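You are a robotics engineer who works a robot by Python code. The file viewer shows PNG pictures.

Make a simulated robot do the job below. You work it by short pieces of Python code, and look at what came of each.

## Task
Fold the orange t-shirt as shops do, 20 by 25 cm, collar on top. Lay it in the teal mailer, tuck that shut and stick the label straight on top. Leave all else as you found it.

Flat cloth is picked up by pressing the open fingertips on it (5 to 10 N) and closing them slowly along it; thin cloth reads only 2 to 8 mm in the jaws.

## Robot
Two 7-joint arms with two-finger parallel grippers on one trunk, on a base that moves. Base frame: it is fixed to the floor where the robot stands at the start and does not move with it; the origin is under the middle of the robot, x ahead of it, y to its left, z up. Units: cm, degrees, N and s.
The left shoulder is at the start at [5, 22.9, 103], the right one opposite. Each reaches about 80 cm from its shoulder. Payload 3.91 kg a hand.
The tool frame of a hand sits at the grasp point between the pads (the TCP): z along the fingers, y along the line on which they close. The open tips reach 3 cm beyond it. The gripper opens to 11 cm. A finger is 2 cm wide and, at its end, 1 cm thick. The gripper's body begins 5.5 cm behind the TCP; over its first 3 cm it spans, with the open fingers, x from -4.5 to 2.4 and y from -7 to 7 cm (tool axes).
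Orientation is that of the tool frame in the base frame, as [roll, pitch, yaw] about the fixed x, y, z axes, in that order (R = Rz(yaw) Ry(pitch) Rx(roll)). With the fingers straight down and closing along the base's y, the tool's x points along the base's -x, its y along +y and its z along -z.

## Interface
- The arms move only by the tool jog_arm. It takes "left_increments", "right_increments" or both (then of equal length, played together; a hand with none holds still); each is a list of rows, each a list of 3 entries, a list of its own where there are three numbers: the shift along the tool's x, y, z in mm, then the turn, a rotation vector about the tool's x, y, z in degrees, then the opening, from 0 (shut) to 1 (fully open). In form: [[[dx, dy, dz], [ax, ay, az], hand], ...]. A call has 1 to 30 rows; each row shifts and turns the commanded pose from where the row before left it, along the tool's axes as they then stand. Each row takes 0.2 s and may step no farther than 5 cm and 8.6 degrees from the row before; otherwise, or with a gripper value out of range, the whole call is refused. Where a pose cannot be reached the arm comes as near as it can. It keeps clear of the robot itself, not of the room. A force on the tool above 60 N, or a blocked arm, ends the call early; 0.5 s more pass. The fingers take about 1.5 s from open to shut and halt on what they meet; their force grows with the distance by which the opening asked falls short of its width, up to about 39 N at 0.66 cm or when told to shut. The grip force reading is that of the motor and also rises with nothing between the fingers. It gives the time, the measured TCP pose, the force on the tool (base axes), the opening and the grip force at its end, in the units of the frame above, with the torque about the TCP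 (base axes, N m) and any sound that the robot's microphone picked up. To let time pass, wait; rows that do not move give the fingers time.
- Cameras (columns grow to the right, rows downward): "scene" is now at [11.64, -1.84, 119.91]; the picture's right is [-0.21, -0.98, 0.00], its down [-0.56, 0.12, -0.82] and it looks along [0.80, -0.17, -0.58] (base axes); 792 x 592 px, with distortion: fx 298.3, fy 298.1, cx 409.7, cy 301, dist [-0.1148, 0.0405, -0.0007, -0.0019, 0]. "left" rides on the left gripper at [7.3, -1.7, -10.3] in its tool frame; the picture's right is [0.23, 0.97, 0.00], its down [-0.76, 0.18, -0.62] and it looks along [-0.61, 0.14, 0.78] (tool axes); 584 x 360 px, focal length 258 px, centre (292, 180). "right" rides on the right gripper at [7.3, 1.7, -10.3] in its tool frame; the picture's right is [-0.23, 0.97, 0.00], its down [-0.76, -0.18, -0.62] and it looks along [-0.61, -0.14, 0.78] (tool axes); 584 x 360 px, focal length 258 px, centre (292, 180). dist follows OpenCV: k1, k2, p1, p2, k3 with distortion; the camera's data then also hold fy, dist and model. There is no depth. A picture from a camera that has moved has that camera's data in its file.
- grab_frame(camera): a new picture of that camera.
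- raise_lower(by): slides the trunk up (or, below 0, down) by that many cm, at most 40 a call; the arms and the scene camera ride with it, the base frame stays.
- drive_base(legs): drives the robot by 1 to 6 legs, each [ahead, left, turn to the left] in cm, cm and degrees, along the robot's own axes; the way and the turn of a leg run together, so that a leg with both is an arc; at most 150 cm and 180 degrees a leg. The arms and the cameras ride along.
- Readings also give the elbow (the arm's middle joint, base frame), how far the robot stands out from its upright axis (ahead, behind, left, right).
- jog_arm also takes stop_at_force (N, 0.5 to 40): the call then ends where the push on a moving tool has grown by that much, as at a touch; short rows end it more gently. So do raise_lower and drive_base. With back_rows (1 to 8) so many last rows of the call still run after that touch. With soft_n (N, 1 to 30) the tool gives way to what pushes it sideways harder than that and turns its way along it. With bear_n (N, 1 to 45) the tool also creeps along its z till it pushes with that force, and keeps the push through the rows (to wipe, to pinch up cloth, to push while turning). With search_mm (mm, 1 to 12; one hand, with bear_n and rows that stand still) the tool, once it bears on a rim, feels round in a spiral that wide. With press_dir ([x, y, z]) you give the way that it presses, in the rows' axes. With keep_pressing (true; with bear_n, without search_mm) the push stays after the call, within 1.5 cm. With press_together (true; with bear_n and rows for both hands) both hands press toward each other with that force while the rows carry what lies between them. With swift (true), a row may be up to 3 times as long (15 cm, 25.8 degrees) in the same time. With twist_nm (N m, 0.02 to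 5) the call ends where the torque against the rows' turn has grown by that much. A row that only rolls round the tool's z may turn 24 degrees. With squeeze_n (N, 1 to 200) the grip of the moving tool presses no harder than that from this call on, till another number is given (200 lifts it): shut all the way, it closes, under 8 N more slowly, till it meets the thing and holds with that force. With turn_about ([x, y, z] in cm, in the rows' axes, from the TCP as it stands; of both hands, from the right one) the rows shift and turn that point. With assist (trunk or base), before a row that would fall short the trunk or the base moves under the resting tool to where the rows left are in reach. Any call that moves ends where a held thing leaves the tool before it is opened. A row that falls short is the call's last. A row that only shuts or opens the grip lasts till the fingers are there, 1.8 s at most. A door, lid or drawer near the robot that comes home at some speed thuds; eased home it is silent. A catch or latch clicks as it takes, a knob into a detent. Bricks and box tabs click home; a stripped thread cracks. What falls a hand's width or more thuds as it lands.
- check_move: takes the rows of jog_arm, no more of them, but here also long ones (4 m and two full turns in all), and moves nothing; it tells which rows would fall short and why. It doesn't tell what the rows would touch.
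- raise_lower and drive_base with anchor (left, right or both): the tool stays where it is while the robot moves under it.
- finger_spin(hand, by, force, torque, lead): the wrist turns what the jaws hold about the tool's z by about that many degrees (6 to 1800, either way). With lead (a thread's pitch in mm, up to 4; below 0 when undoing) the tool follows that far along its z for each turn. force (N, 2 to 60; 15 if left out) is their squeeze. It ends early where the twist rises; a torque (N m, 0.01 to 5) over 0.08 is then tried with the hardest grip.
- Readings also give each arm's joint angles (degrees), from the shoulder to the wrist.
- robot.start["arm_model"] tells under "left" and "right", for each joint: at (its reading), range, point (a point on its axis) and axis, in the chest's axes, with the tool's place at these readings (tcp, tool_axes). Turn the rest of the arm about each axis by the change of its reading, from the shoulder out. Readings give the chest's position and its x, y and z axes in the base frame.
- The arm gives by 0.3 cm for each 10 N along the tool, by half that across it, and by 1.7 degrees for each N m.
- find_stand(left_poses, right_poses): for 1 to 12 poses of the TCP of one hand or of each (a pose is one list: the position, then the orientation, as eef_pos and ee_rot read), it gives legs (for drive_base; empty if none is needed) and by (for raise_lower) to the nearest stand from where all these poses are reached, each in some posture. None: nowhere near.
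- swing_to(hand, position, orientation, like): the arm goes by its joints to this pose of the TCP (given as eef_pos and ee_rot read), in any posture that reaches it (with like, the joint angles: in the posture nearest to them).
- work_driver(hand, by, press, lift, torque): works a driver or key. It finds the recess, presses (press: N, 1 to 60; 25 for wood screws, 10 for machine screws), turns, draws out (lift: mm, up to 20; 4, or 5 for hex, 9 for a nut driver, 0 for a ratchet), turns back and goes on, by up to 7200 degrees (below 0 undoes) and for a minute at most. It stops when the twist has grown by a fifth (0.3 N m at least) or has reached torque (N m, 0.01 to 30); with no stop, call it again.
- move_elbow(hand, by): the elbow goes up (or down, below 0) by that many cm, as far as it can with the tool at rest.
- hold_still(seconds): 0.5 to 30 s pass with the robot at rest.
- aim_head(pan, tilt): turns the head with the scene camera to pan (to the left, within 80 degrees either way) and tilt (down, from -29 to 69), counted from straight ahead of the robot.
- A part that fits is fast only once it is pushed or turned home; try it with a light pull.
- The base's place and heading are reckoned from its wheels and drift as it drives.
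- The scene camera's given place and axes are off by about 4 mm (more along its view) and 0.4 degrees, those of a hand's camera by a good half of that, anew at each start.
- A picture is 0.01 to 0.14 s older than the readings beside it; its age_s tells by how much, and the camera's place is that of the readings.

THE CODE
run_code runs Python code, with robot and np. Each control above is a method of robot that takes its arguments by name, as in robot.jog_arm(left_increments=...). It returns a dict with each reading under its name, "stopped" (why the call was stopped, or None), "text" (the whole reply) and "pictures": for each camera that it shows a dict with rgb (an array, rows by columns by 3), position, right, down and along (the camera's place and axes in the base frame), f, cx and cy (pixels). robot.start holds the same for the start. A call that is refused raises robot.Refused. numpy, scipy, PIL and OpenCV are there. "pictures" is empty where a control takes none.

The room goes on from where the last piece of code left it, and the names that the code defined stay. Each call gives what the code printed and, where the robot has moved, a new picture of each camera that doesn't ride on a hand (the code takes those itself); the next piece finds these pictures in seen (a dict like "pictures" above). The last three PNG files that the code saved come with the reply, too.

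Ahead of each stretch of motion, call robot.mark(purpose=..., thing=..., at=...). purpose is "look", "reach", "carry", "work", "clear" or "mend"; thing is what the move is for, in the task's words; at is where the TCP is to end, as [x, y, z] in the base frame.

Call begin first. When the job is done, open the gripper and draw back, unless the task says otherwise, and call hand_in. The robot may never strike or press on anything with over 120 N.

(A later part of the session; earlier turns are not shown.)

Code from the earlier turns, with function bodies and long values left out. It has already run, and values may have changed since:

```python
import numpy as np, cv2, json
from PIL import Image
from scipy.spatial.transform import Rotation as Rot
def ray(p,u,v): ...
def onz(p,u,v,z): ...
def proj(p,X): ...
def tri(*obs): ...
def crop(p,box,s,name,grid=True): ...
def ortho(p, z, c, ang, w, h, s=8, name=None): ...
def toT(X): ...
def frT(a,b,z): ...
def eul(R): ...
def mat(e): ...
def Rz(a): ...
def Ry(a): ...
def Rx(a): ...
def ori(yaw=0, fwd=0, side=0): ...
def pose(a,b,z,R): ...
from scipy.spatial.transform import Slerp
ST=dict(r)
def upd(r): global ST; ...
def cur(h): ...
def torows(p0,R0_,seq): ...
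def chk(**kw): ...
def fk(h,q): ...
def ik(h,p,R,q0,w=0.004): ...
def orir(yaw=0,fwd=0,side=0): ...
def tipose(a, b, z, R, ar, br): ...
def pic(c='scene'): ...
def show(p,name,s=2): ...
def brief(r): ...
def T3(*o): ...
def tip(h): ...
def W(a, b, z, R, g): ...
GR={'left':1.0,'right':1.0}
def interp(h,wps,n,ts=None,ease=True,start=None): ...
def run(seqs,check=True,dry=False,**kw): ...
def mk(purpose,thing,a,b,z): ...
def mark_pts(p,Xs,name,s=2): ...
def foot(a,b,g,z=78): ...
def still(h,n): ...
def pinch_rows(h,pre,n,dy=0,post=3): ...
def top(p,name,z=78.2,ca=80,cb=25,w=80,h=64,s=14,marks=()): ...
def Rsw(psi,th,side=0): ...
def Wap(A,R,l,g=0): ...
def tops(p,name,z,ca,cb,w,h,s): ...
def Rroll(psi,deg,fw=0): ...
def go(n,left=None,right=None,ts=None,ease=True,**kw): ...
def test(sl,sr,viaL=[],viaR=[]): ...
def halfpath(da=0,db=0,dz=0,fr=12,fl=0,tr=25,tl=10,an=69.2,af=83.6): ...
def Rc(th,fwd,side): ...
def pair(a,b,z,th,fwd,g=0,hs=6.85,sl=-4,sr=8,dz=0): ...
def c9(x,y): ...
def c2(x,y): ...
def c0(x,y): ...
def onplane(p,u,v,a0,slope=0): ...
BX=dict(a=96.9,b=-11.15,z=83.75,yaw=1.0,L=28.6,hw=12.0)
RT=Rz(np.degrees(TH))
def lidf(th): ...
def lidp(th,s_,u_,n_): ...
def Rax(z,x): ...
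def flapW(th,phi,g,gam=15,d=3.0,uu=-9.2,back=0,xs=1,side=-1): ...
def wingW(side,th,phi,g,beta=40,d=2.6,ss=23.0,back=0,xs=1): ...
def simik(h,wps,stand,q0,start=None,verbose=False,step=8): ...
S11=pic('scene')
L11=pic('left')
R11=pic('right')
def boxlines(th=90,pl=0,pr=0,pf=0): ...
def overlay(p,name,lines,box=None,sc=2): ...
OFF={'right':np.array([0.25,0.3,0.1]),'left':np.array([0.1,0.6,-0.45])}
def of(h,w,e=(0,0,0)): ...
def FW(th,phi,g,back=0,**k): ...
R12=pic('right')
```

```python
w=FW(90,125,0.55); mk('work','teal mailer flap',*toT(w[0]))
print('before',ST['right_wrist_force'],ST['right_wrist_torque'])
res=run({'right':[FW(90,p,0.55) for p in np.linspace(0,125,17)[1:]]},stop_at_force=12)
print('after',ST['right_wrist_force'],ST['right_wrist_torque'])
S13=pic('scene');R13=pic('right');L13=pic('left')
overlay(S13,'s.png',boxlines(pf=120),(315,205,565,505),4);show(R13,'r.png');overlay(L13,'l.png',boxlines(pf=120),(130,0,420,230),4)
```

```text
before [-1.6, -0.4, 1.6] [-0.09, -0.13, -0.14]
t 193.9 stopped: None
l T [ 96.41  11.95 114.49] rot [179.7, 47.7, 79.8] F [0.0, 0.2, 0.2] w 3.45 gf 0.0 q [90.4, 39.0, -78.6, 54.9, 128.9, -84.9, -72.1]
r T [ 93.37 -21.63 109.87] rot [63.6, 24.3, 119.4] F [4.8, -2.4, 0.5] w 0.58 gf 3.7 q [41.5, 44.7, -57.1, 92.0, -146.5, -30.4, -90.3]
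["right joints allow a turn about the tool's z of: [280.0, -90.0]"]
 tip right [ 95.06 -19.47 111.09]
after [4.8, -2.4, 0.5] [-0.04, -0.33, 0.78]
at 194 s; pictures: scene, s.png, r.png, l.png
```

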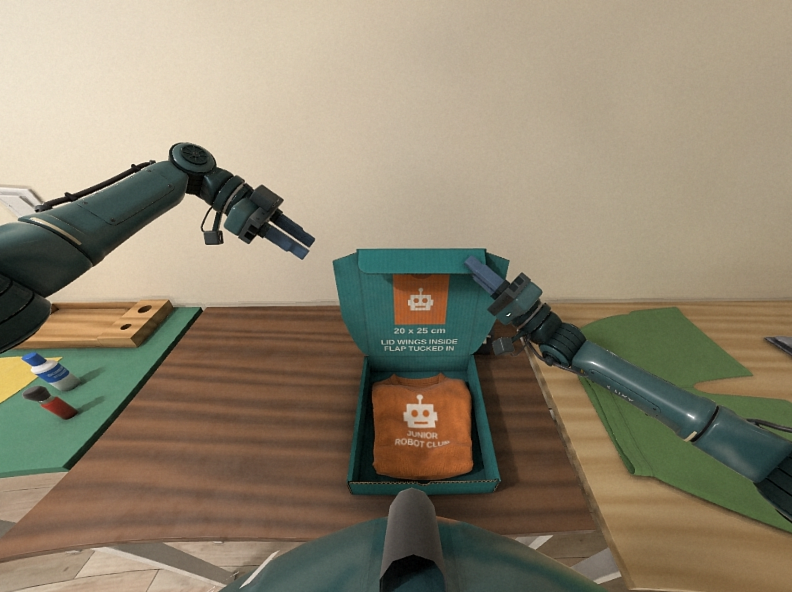

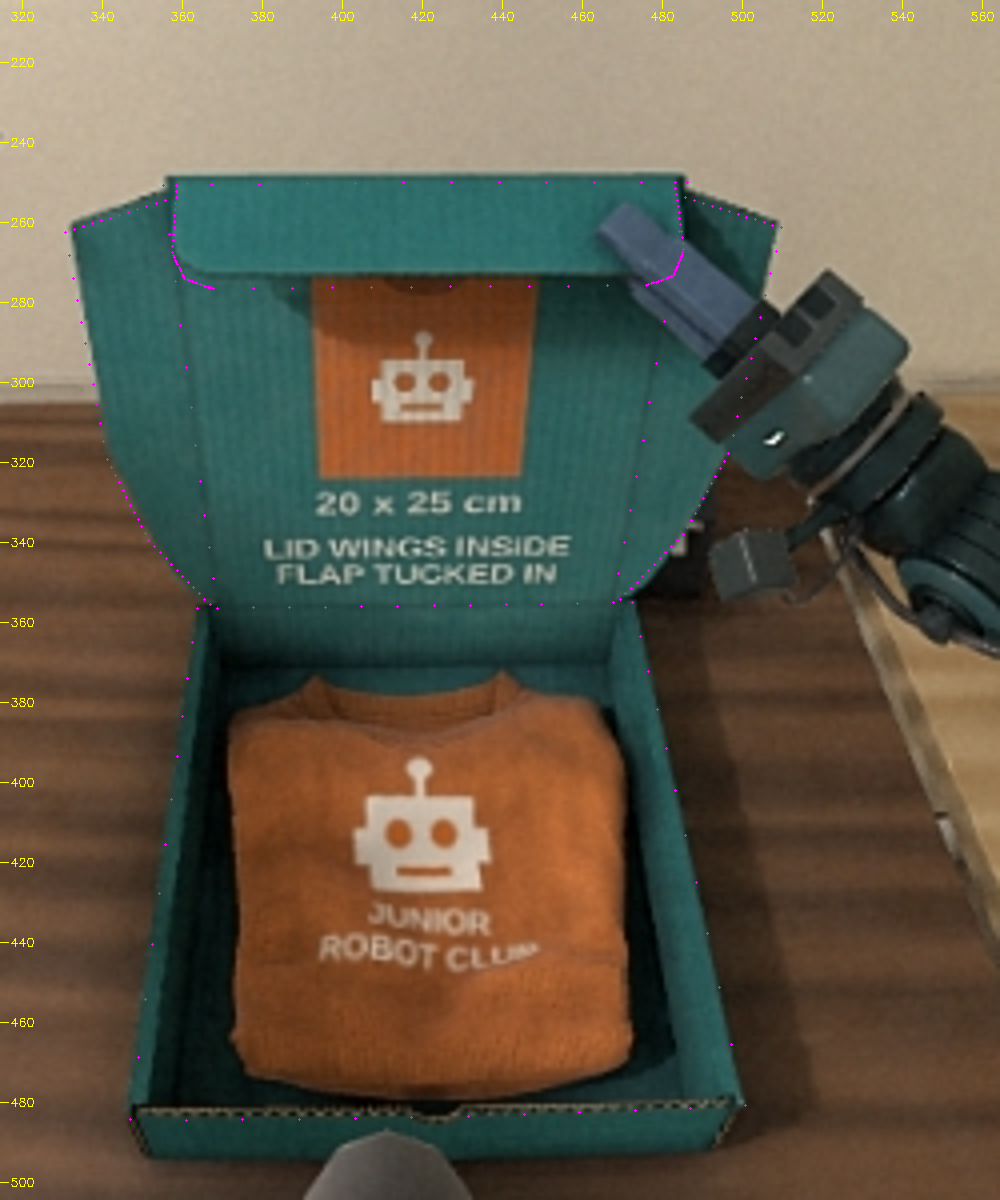

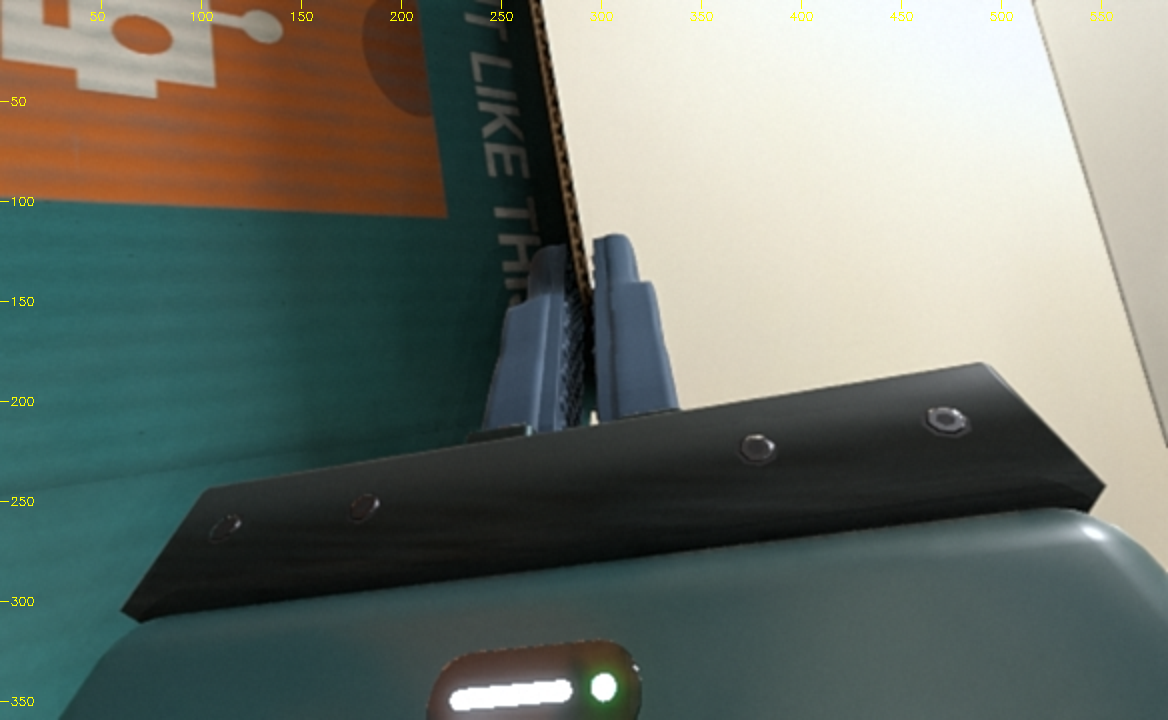

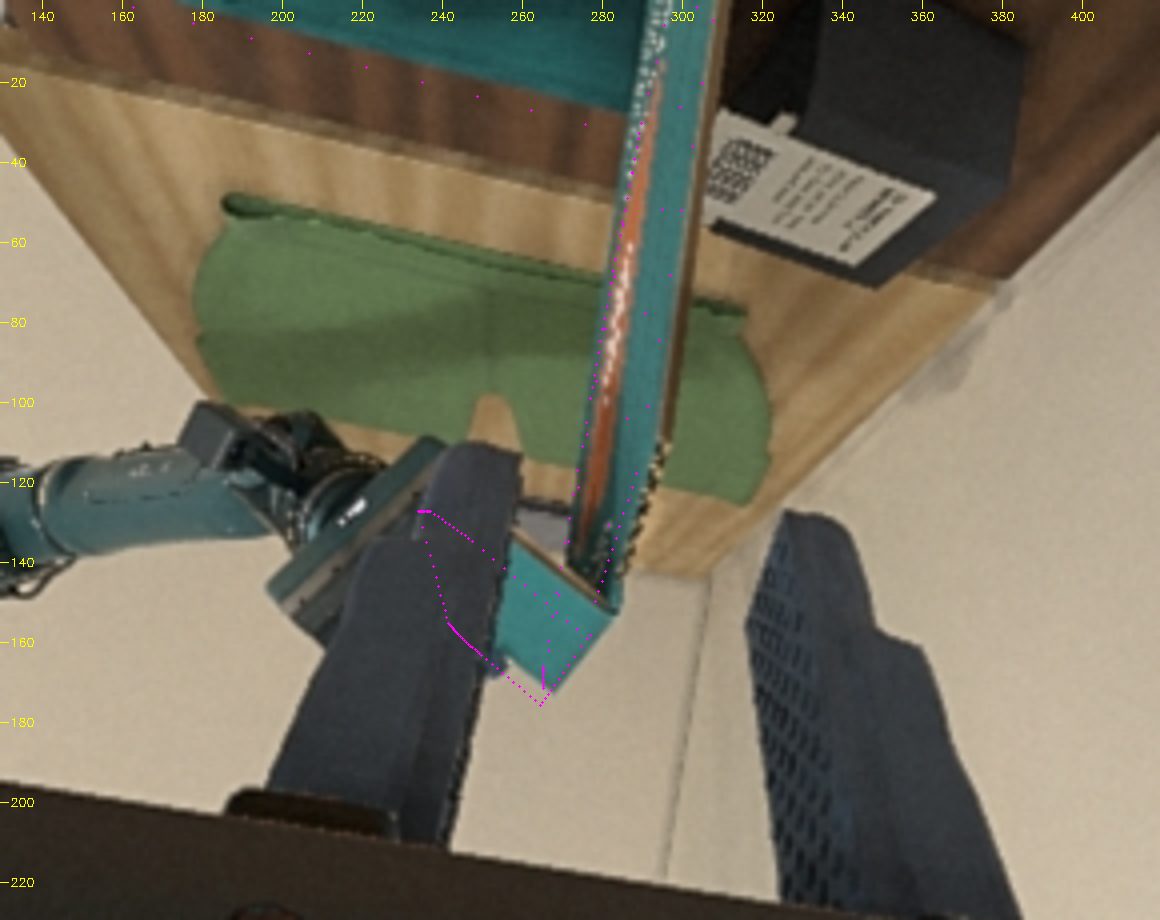

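```python
w=FW(90,90,5.5,0.5); mk('clear','teal mailer flap',*toT(w[0]))
res=run({'right':[FW(90,p,g,b) for p,g,b in((121,1.2,0),(115,2.0,0),(108,2.9,0),(101,3.8,0.1),(95,4.7,0.3),(90,5.5,0.5))]})
print('after',ST['right_wrist_force'],ST['right_wrist_torque'])
S14=pic('scene');R14=pic('right');L14=pic('left')
overlay(S14,'s.png',boxlines(pf=80),(315,205,565,505),4);overlay(R14,'r.png',boxlines(pf=80));overlay(L14,'l.png',boxlines(pf=80),(130,0,420,230),4)
```

```text
t 195.4 stopped: None
l T [ 96.42  11.94 114.48] rot [179.8, 47.7, 79.8] F [0.0, 0.2, 0.2] w 3.45 gf 0.2 q [90.4, 39.0, -78.6, 54.9, 129.0, -84.9, -72.1]
r T [ 92.29 -22.09 112.36] rot [90.1, -0.6, 125.1] F [3.7, -1.9, -1.4] w 5.51 gf 0.0 q [50.1, 55.3, -57.7, 109.7, -126.7, 5.4, -73.7]
["right joints allow a turn about the tool's z of: [310.0, -130.0]"]
 tip right [ 94.38 -19.93 112.35]
after [3.7, -1.9, -1.4] [0.09, -0.13, 0.54]
at 195 s; pictures: scene, s.png, r.png, l.png
```

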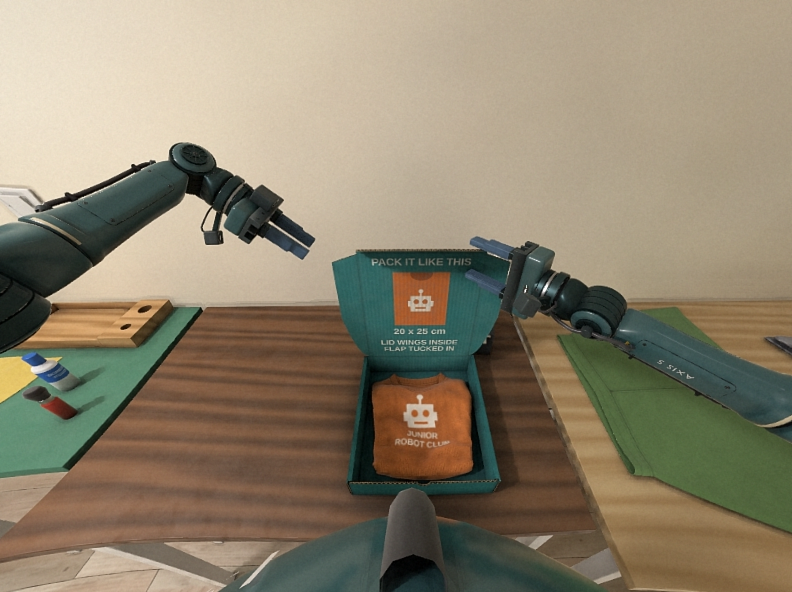

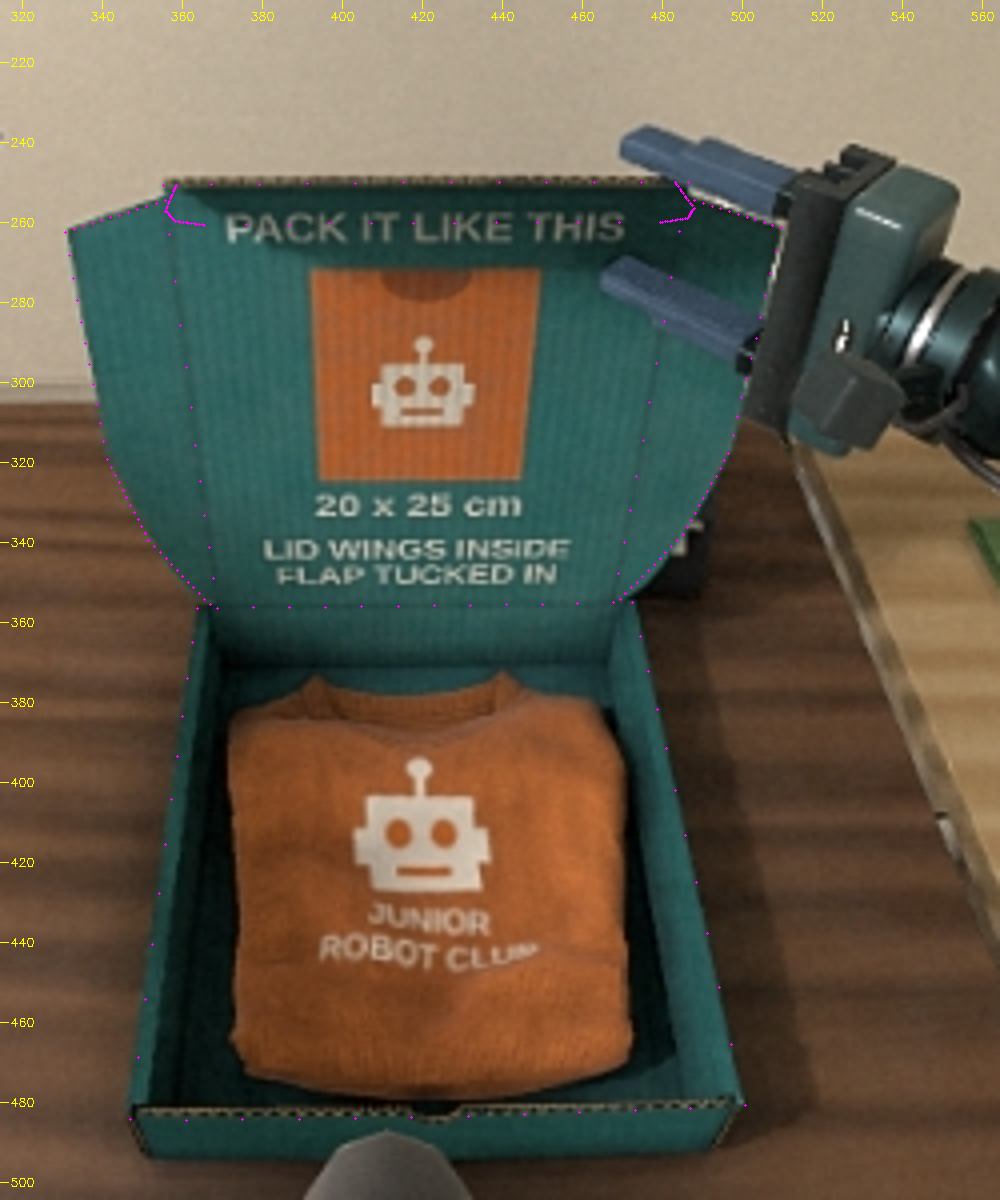

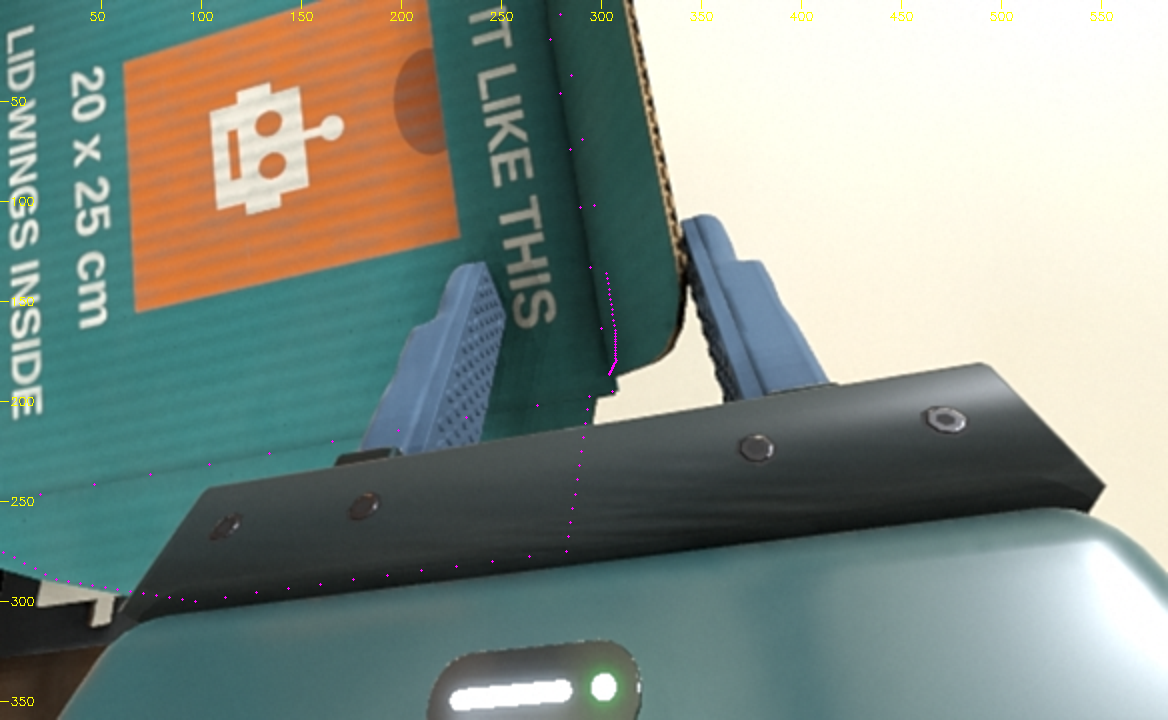

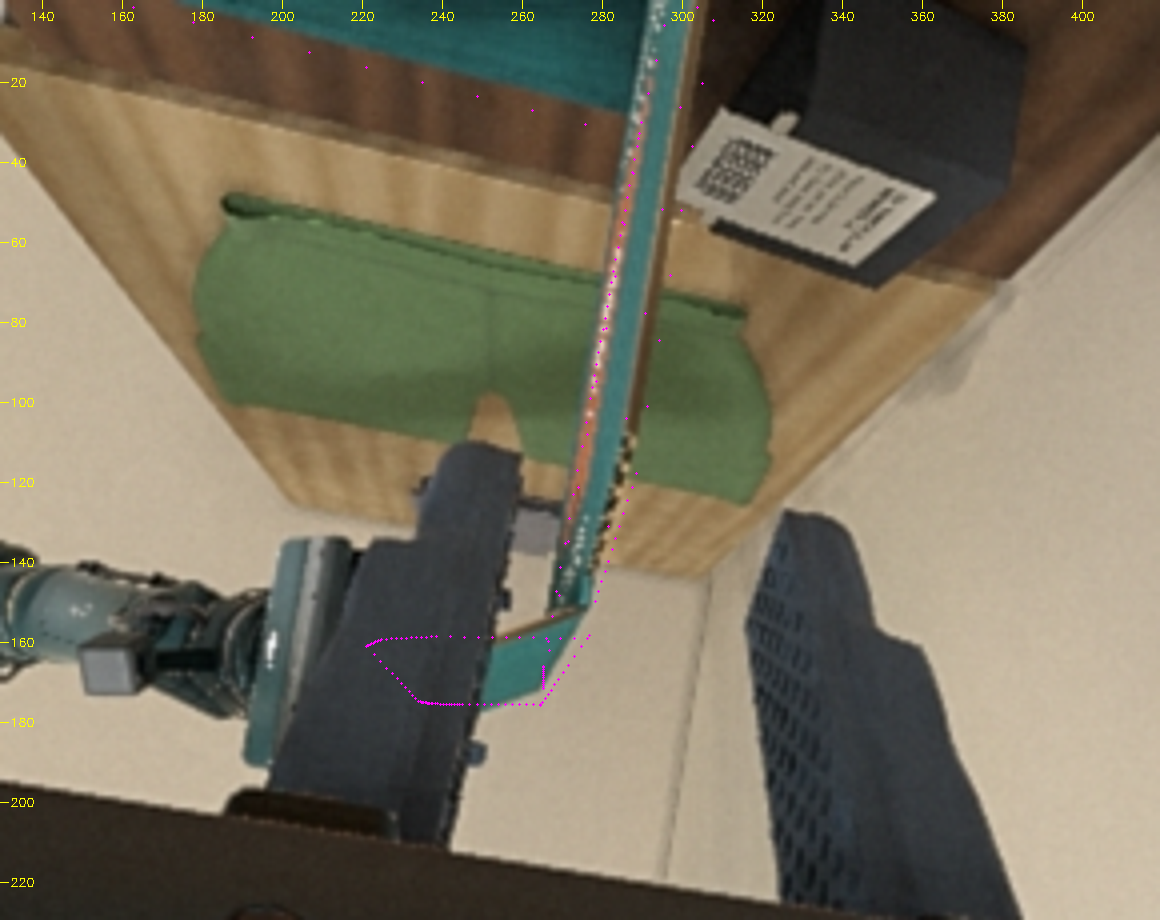

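```python
BX['a']=97.25
def WW(h,th,phi,g,back=0,beta=48,d=3.4,ss=21.5):
    side=1 if h=='left' else -1
    return of(h,wingW(side,th,phi,g,beta=beta,d=d,ss=ss,back=back,xs=-side))
w=WW('right',90,0,3.2,6); mk('reach','teal mailer wings',*toT(w[0]))
pr=[FW(90,78,5.5,3.0),FW(90,60,5.0,8.0),W(94.5,-31.5,114,WW('right',90,20,3)[1],4),w]
wl=WW('left',90,0,3.2,6)
l0=(cur('left')[0],cur('left')[1],GR['left'])
def blend(w0,w1,t): return (w0[0]+(w1[0]-w0[0])*t,Slerp([0,1],Rot.from_matrix([w0[1],w1[1]]))(t).as_matrix(),w0[2]+(w1[2]-w0[2])*t)
res=go(14,right=pr,left=[blend(l0,wl,t) for t in (0.1,0.3,0.7,1)],ts=[1,2.2,3.8,5])
S15=pic('scene');R15=pic('right');L15=pic('left')
overlay(S15,'s.png',boxlines(pf=55),(315,205,565,505),4);overlay(R15,'r.png',boxlines(pf=55),(130,0,430,230),4);overlay(L15,'l.png',boxlines(pf=55),(130,0,420,230),4)
```

```text
t 202.1 stopped: None
l T [ 96.97  11.55 110.87] rot [179.8, 48.2, 80.4] F [-0.1, 0.1, 0.4] w 3.25 gf 0.0 q [86.4, 38.4, -78.7, 54.4, 128.6, -81.6, -74.7]
r T [ 97.9  -32.87 111.46] rot [179.8, -47.7, 80.5] F [-0.1, 0.3, 0.1] w 3.16 gf 0.0 q [84.1, 35.3, -68.1, 43.7, -59.4, 92.2, -79.9]
["left joints allow a turn about the tool's z of: [100.0, -260.0]", "right joints allow a turn about the tool's z of: [260.0, -90.0]"]
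 tip left [ 97.03   9.31 108.87]
 tip right [ 97.86 -30.65 109.44]
at 202 s; pictures: scene, s.png, r.png, l.png
```

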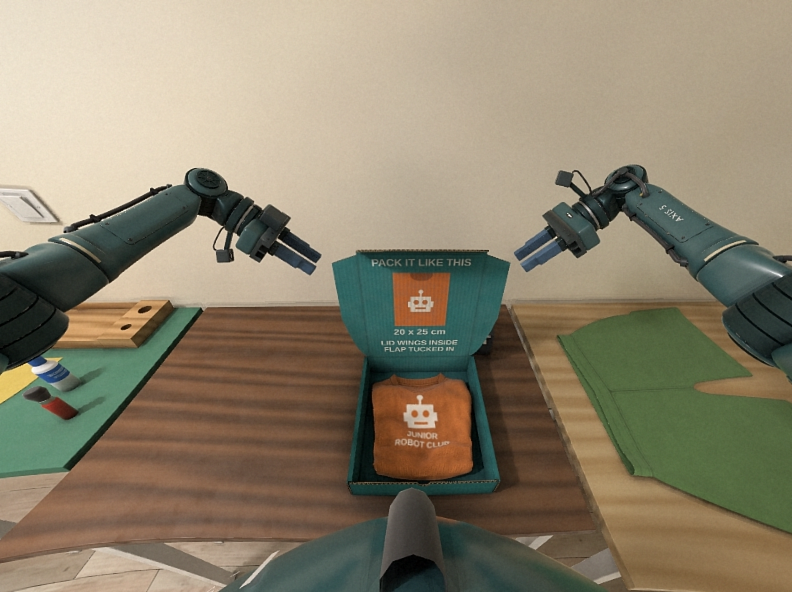

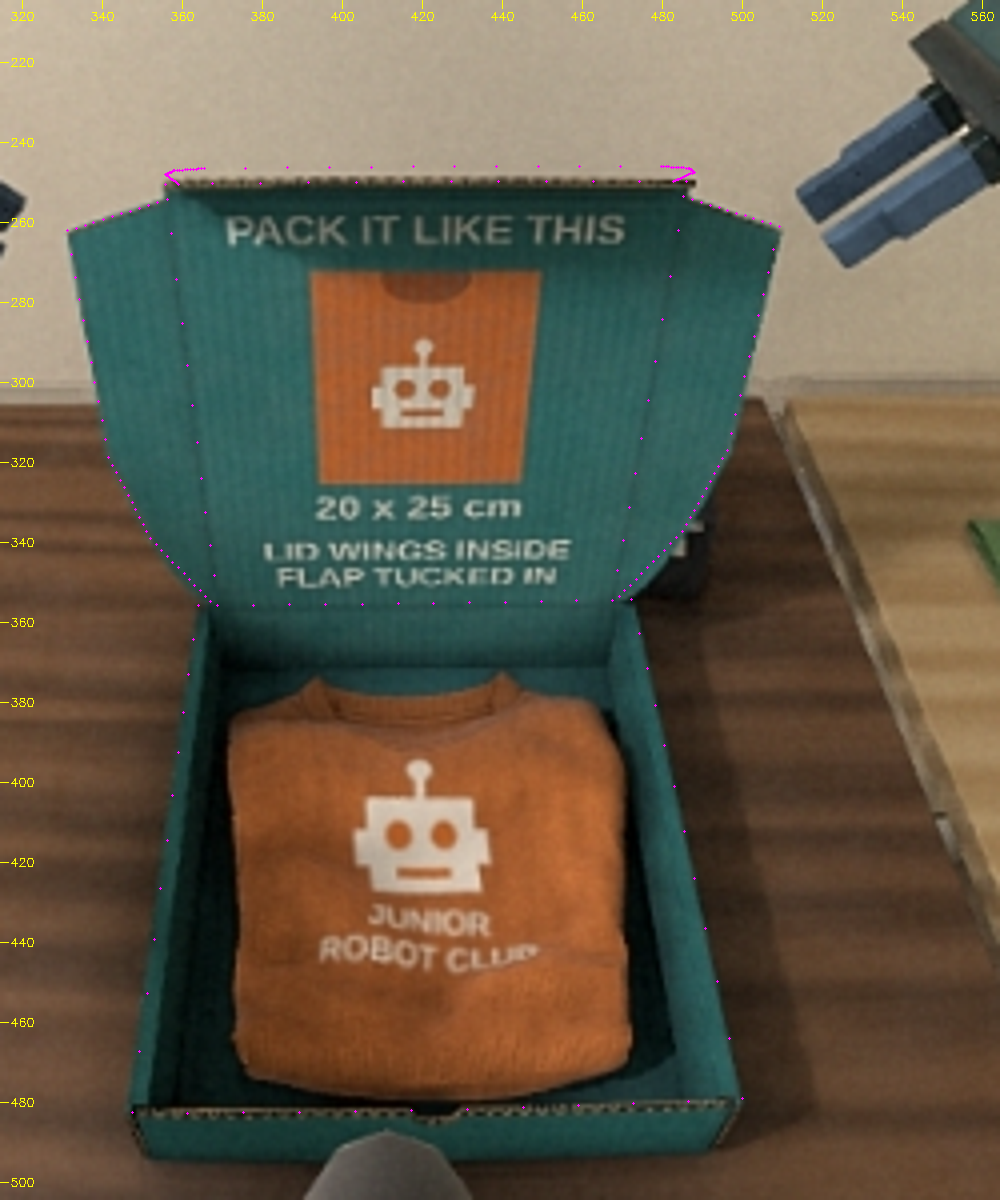

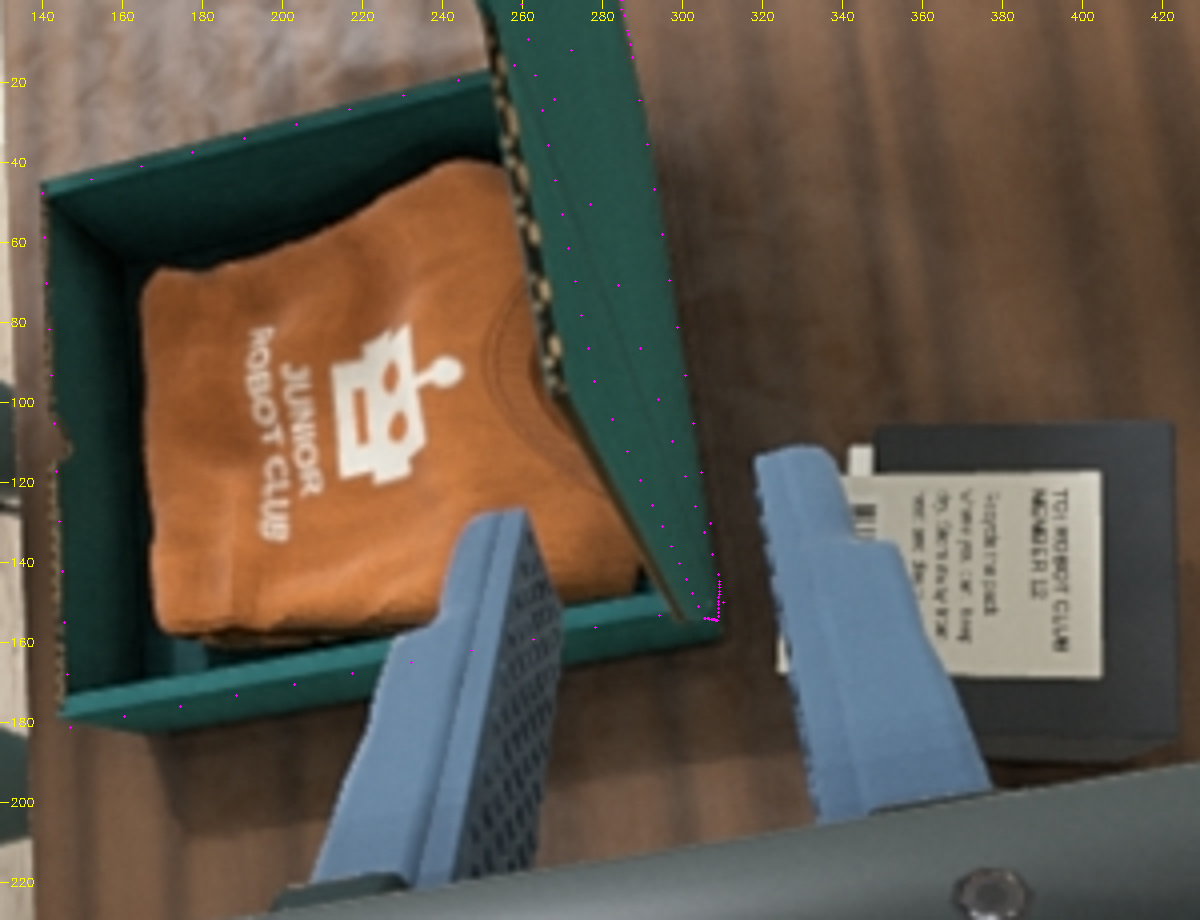

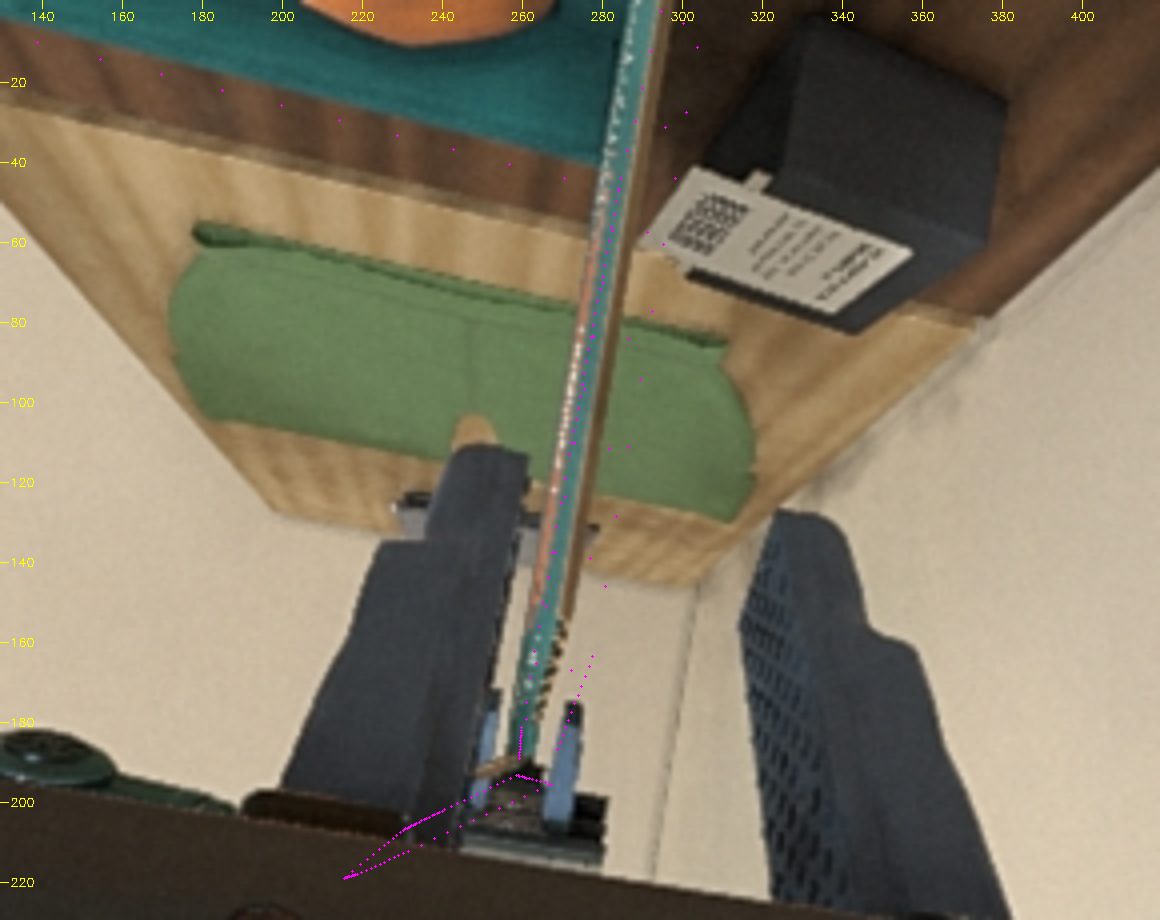

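```python
T0=88.9
mk('reach','teal mailer wings',*toT(WW('right',T0,0,0.6)[0]))
H2=('left','right')
res=go(8,**{h:[WW(h,T0,0,2.6,1.5),WW(h,T0,0,1.5,0),WW(h,T0,0,0.6,0)] for h in H2},ts=[4,6,8],ease=False)
if res and not res['stopped']:
    mk('work','teal mailer wings',*toT(WW('right',T0,92,0.6)[0]))
    res=run({h:[WW(h,T0,p,0.6) for p in np.linspace(0,94,13)[1:]] for h in H2},stop_at_force=12)
S16=pic('scene');R16=pic('right');L16=pic('left')
ln=boxlines(T0,86,86,62)
overlay(S16,'s.png',ln,(300,175,550,505),4);overlay(R16,'r.png',ln);overlay(L16,'l.png',ln)
```

```text
t 205.2 stopped: None
l T [ 96.64   7.11 106.76] rot [178.6, 48.1, 78.9] F [0.5, 0.1, 0.1] w 0.55 gf 0.1 q [83.6, 36.6, -81.8, 59.6, 128.7, -73.2, -74.0]
r T [ 97.38 -28.5  107.31] rot [178.2, -48.0, 81.4] F [-0.1, 0.1, 0.5] w 0.61 gf 0.3 q [78.6, 35.7, -68.2, 53.2, -60.3, 83.1, -76.6]
["left joints allow a turn about the tool's z of: [100.0, -260.0]", "right joints allow a turn about the tool's z of: [260.0, -90.0]"]
 tip left [ 96.7    4.88 104.76]
 tip right [ 97.39 -26.27 105.3 ]
t 209.4 stopped: None
l T [ 90.99   0.88 106.74] rot [-179.9, 49.3, 174.5] F [0.1, 3.5, -0.3] w 0.58 gf 1.8 q [92.3, 31.8, -97.9, 111.4, 39.6, -81.3, 91.8]
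r T [ 91.59 -22.67 107.33] rot [-179.8, -49.3, -13.9] F [-0.1, -4.1, -0.2] w 0.67 gf 2.4 q [79.0, 39.4, -81.4, 113.8, -145.1, 83.0, 77.6]
["left joints allow a turn about the tool's z of: [290.0, -160.0]", "right joints allow a turn about the tool's z of: [120.0, -290.0]"]
 tip left [ 93.25   1.09 104.78]
 tip right [ 93.86 -22.78 105.37]
at 210 s; pictures: scene, s.png, r.png, l.png
```

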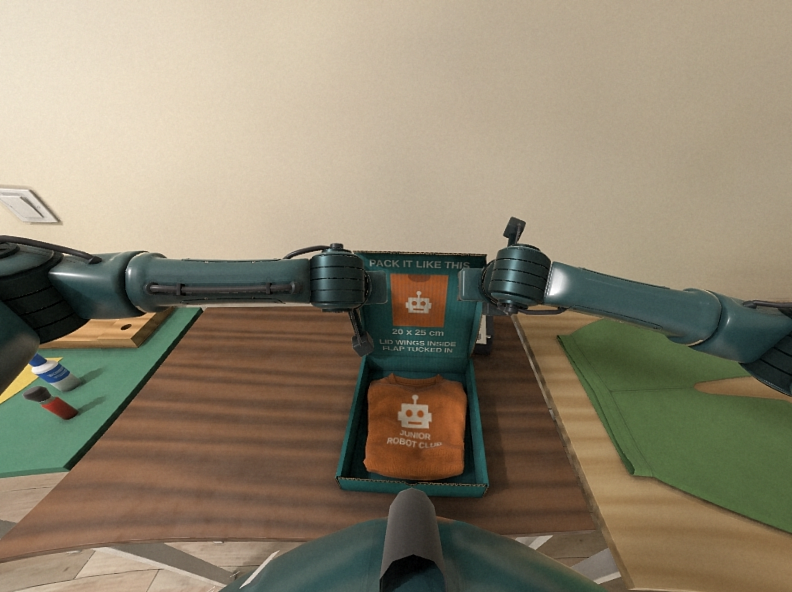

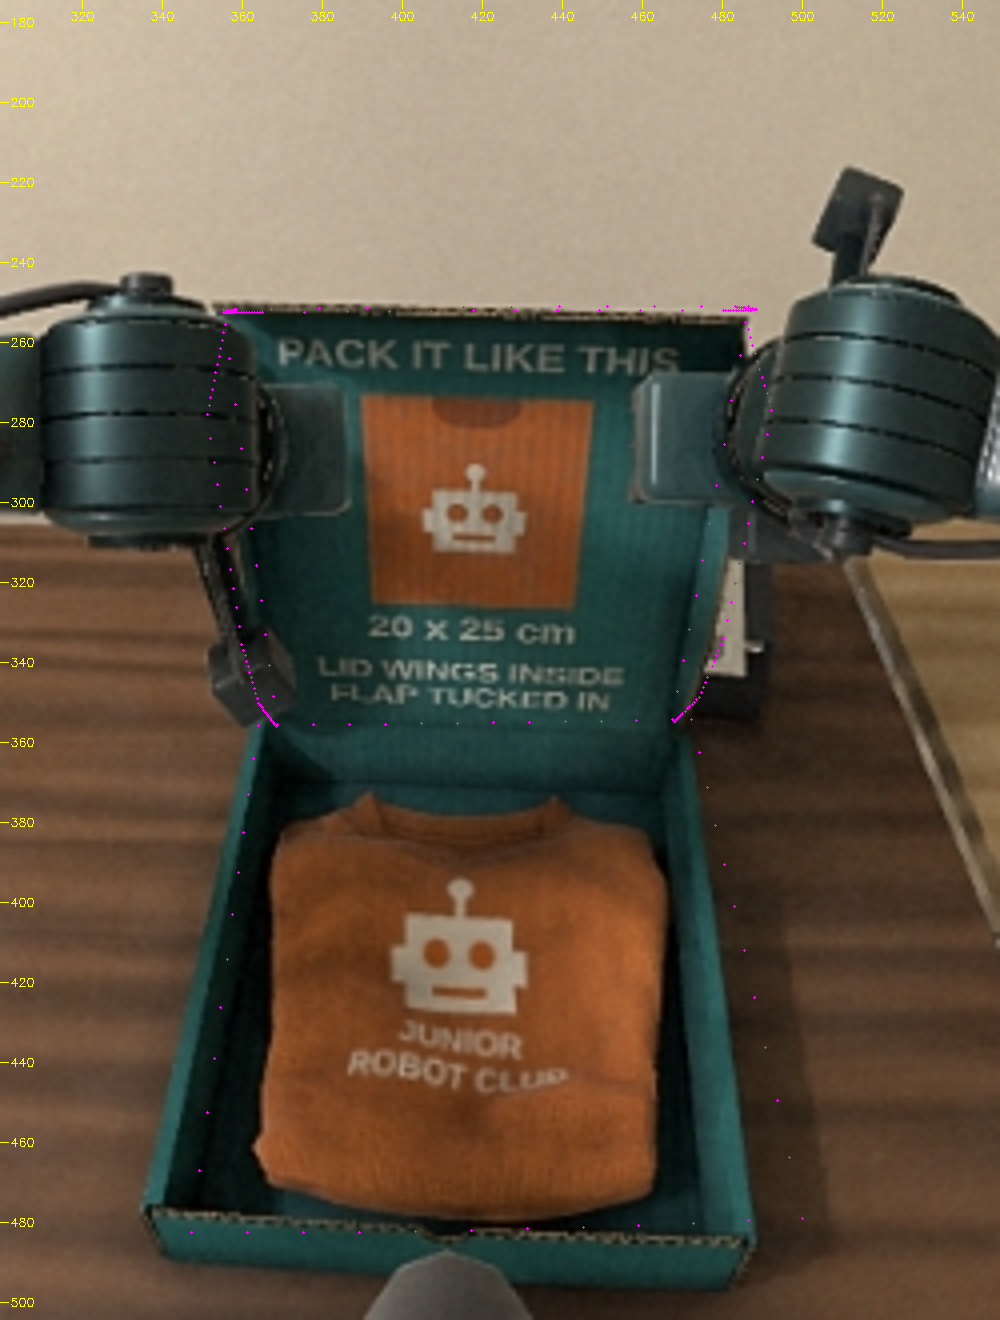

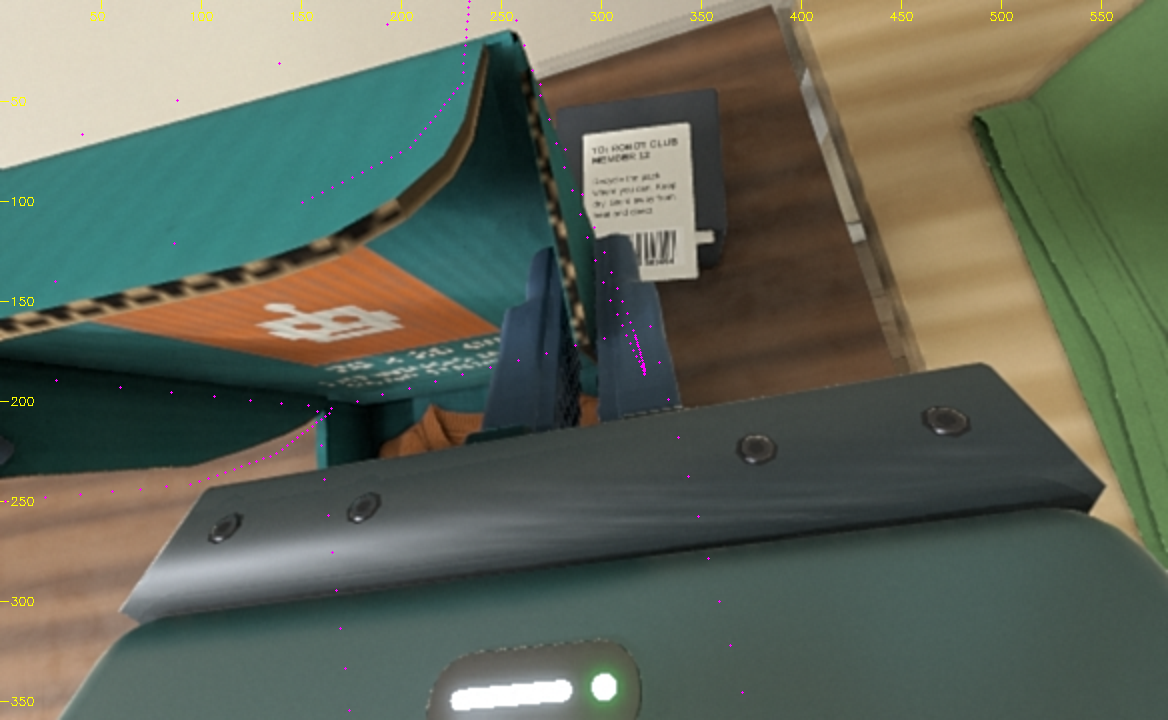

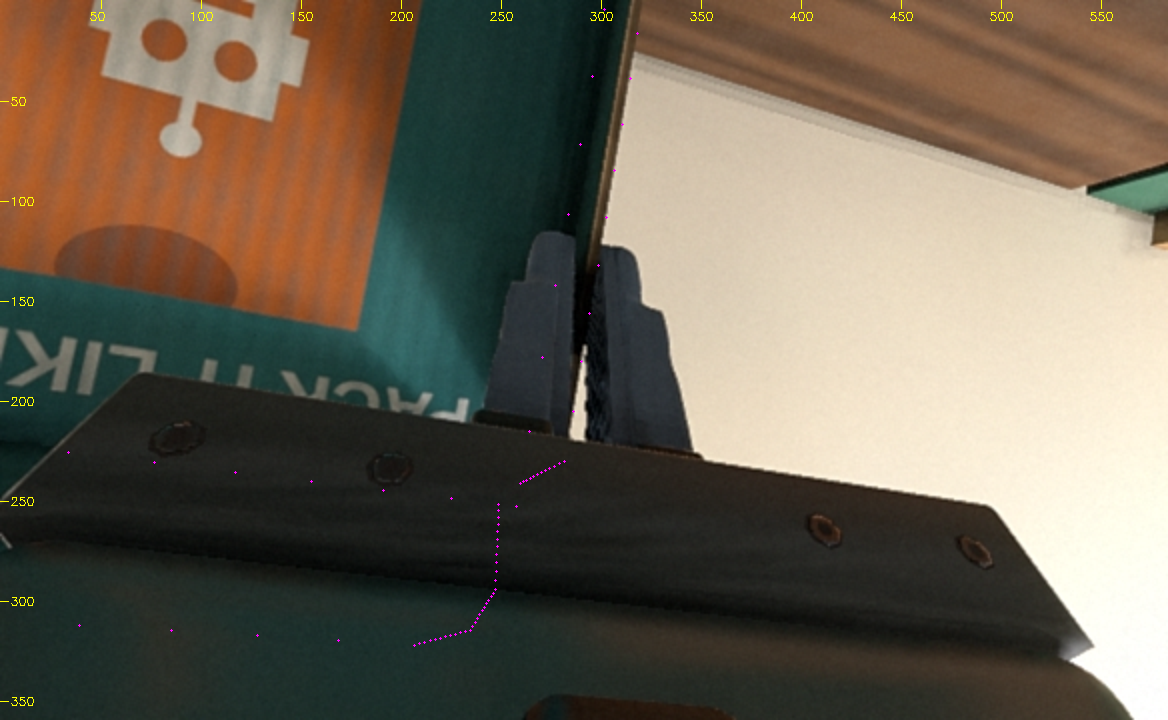

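```python
def boxfit(p,fl,fr,hl=None,hr=None,z=83.75):
    F=[toT(onz(p,*q,z))[:2] for q in (fl,fr)]
    e=F[0]-F[1]; yaw=np.degrees(np.arctan2(-e[0],e[1])); c=(F[0]+F[1])/2
    print('front',F,'w',np.linalg.norm(e),'yaw',yaw,'centre',c)
    if hl:
        G=[toT(onz(p,*q,z))[:2] for q in (hl,hr)]; h=(G[0]+G[1])/2; d=h-c
        print('hinge',G,'centre',h,'len',np.linalg.norm(d),'yaw',np.degrees(np.arctan2(d[1],d[0])))
boxfit(S15,(346.8,481.5),(498.8,478.8),(363.3,356),(472.8,354.5))
boxfit(S16,(335.2,476.3),(487.8,484.5),(362,355),(471,355.7))
crop(S16,(325,335,500,500),7,'c.png')
print('lid top',onplane(S16,353,251,92.5),onplane(S16,486,254,92.5))
print('antenna',T3((S16,418,292),(L16,89.5,70)),T3((S16,418,292),(R16,143.5,154)))
print('picTL',T3((S16,389.3,273),(L16,177.5,165)))
print('picTR',T3((S16,447.3,274.3),(R16,181,122)))
print('corner',T3((S16,483.5,254),(R16,257,16)))
```

```text
front [array([68.13,  1.7 ]), array([ 68.46, -24.62])] w 26.317661742633558 yaw 0.7229885041209361 centre [ 68.3  -11.46]
hinge [array([96.97,  2.23]), array([ 97.46, -24.44])] centre [ 97.22 -11.11] len 28.923939314629838 yaw 0.7026021731570913
front [array([68.92,  3.85]), array([ 67.54, -22.52])] w 26.403140582313544 yaw -2.9961769427861316 centre [68.23 -9.34]
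hinge [array([97.26,  2.57]), array([ 97.04, -23.94])] centre [ 97.15 -10.68] len 28.947788971996935 yaw -2.6644534102017405
lid top [ 92.5    0.39 114.7 ] [ 92.5  -21.85 114.2 ]
antenna (array([ 96.55, -10.86, 102.98]), [0.3, 0.3]) (array([ 96.92, -10.81, 102.78]), [0.23, 0.23])
picTL (array([ 96.93,  -5.23, 107.45]), [0.14, 0.14])
picTR (array([ 96.33, -16.51, 107.16]), [0.5, 0.5])
corner (array([ 97.04, -22.89, 111.46]), [0.26, 0.26])
at 210 s; pictures: c.png
```

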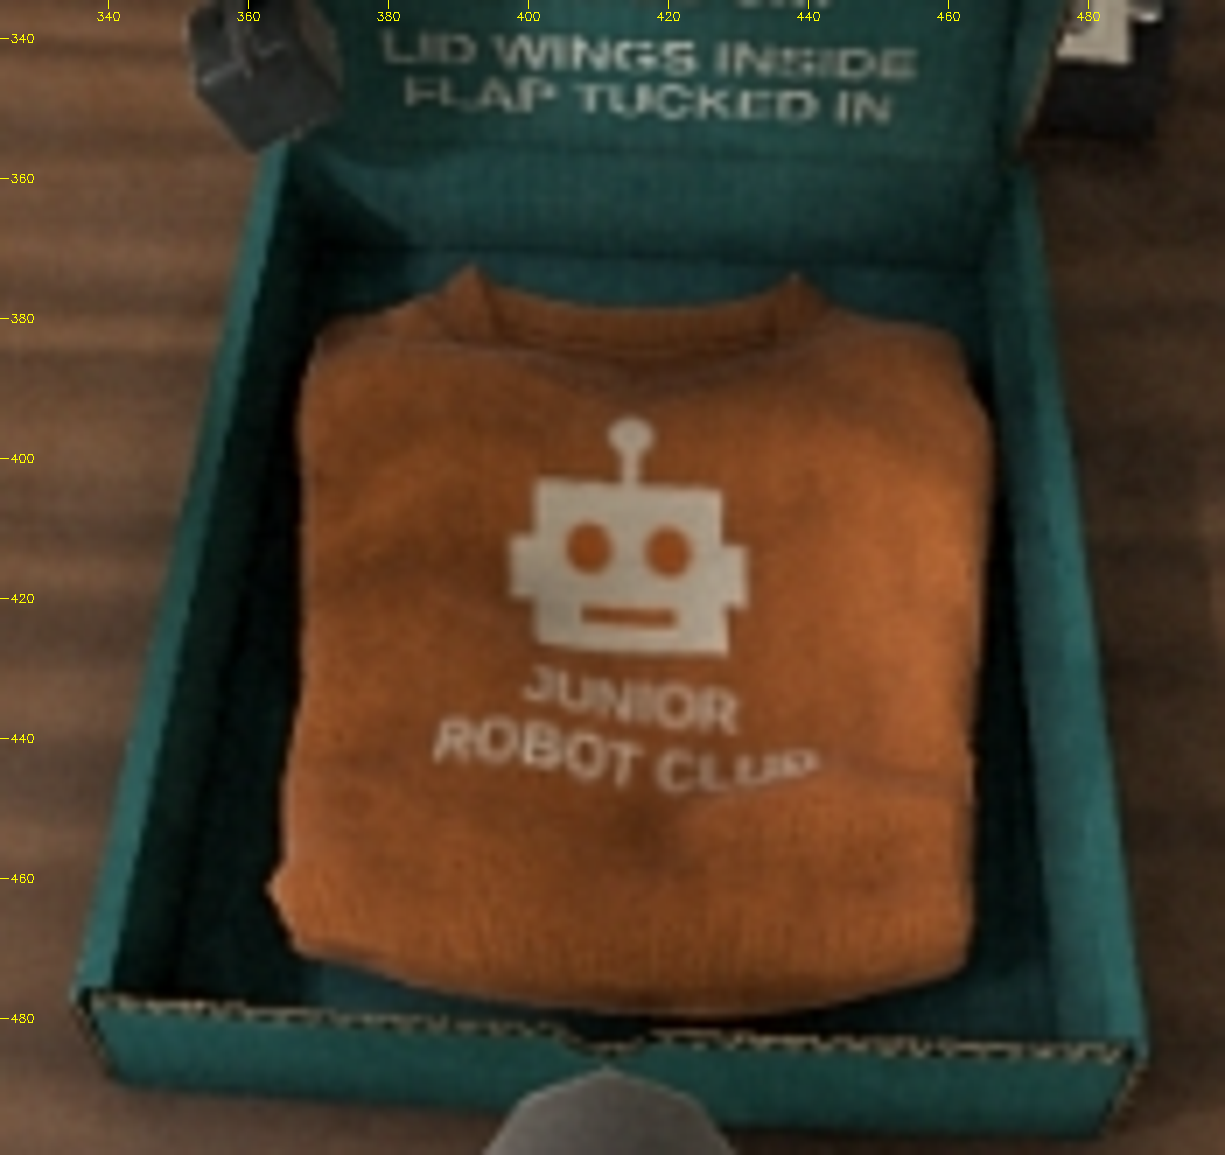

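```python
BX.update(a=97.18,b=-10.8,yaw=-2.7)
ln=boxlines(T0,92,86,62)+[[lidp(T0,23.9,5.58,0),lidp(T0,23.9,-5.58,0),lidp(T0,10.1,-5.58,0),lidp(T0,10.1,5.58,0),lidp(T0,23.9,5.58,0)]]
overlay(R16,'r.png',ln,(100,0,340,240),5);overlay(L16,'l.png',ln,(60,0,340,230),5);overlay(S16,'s.png',ln,(335,240,505,380),7)
```

```text
at 210 s; pictures: r.png, l.png, s.png
```

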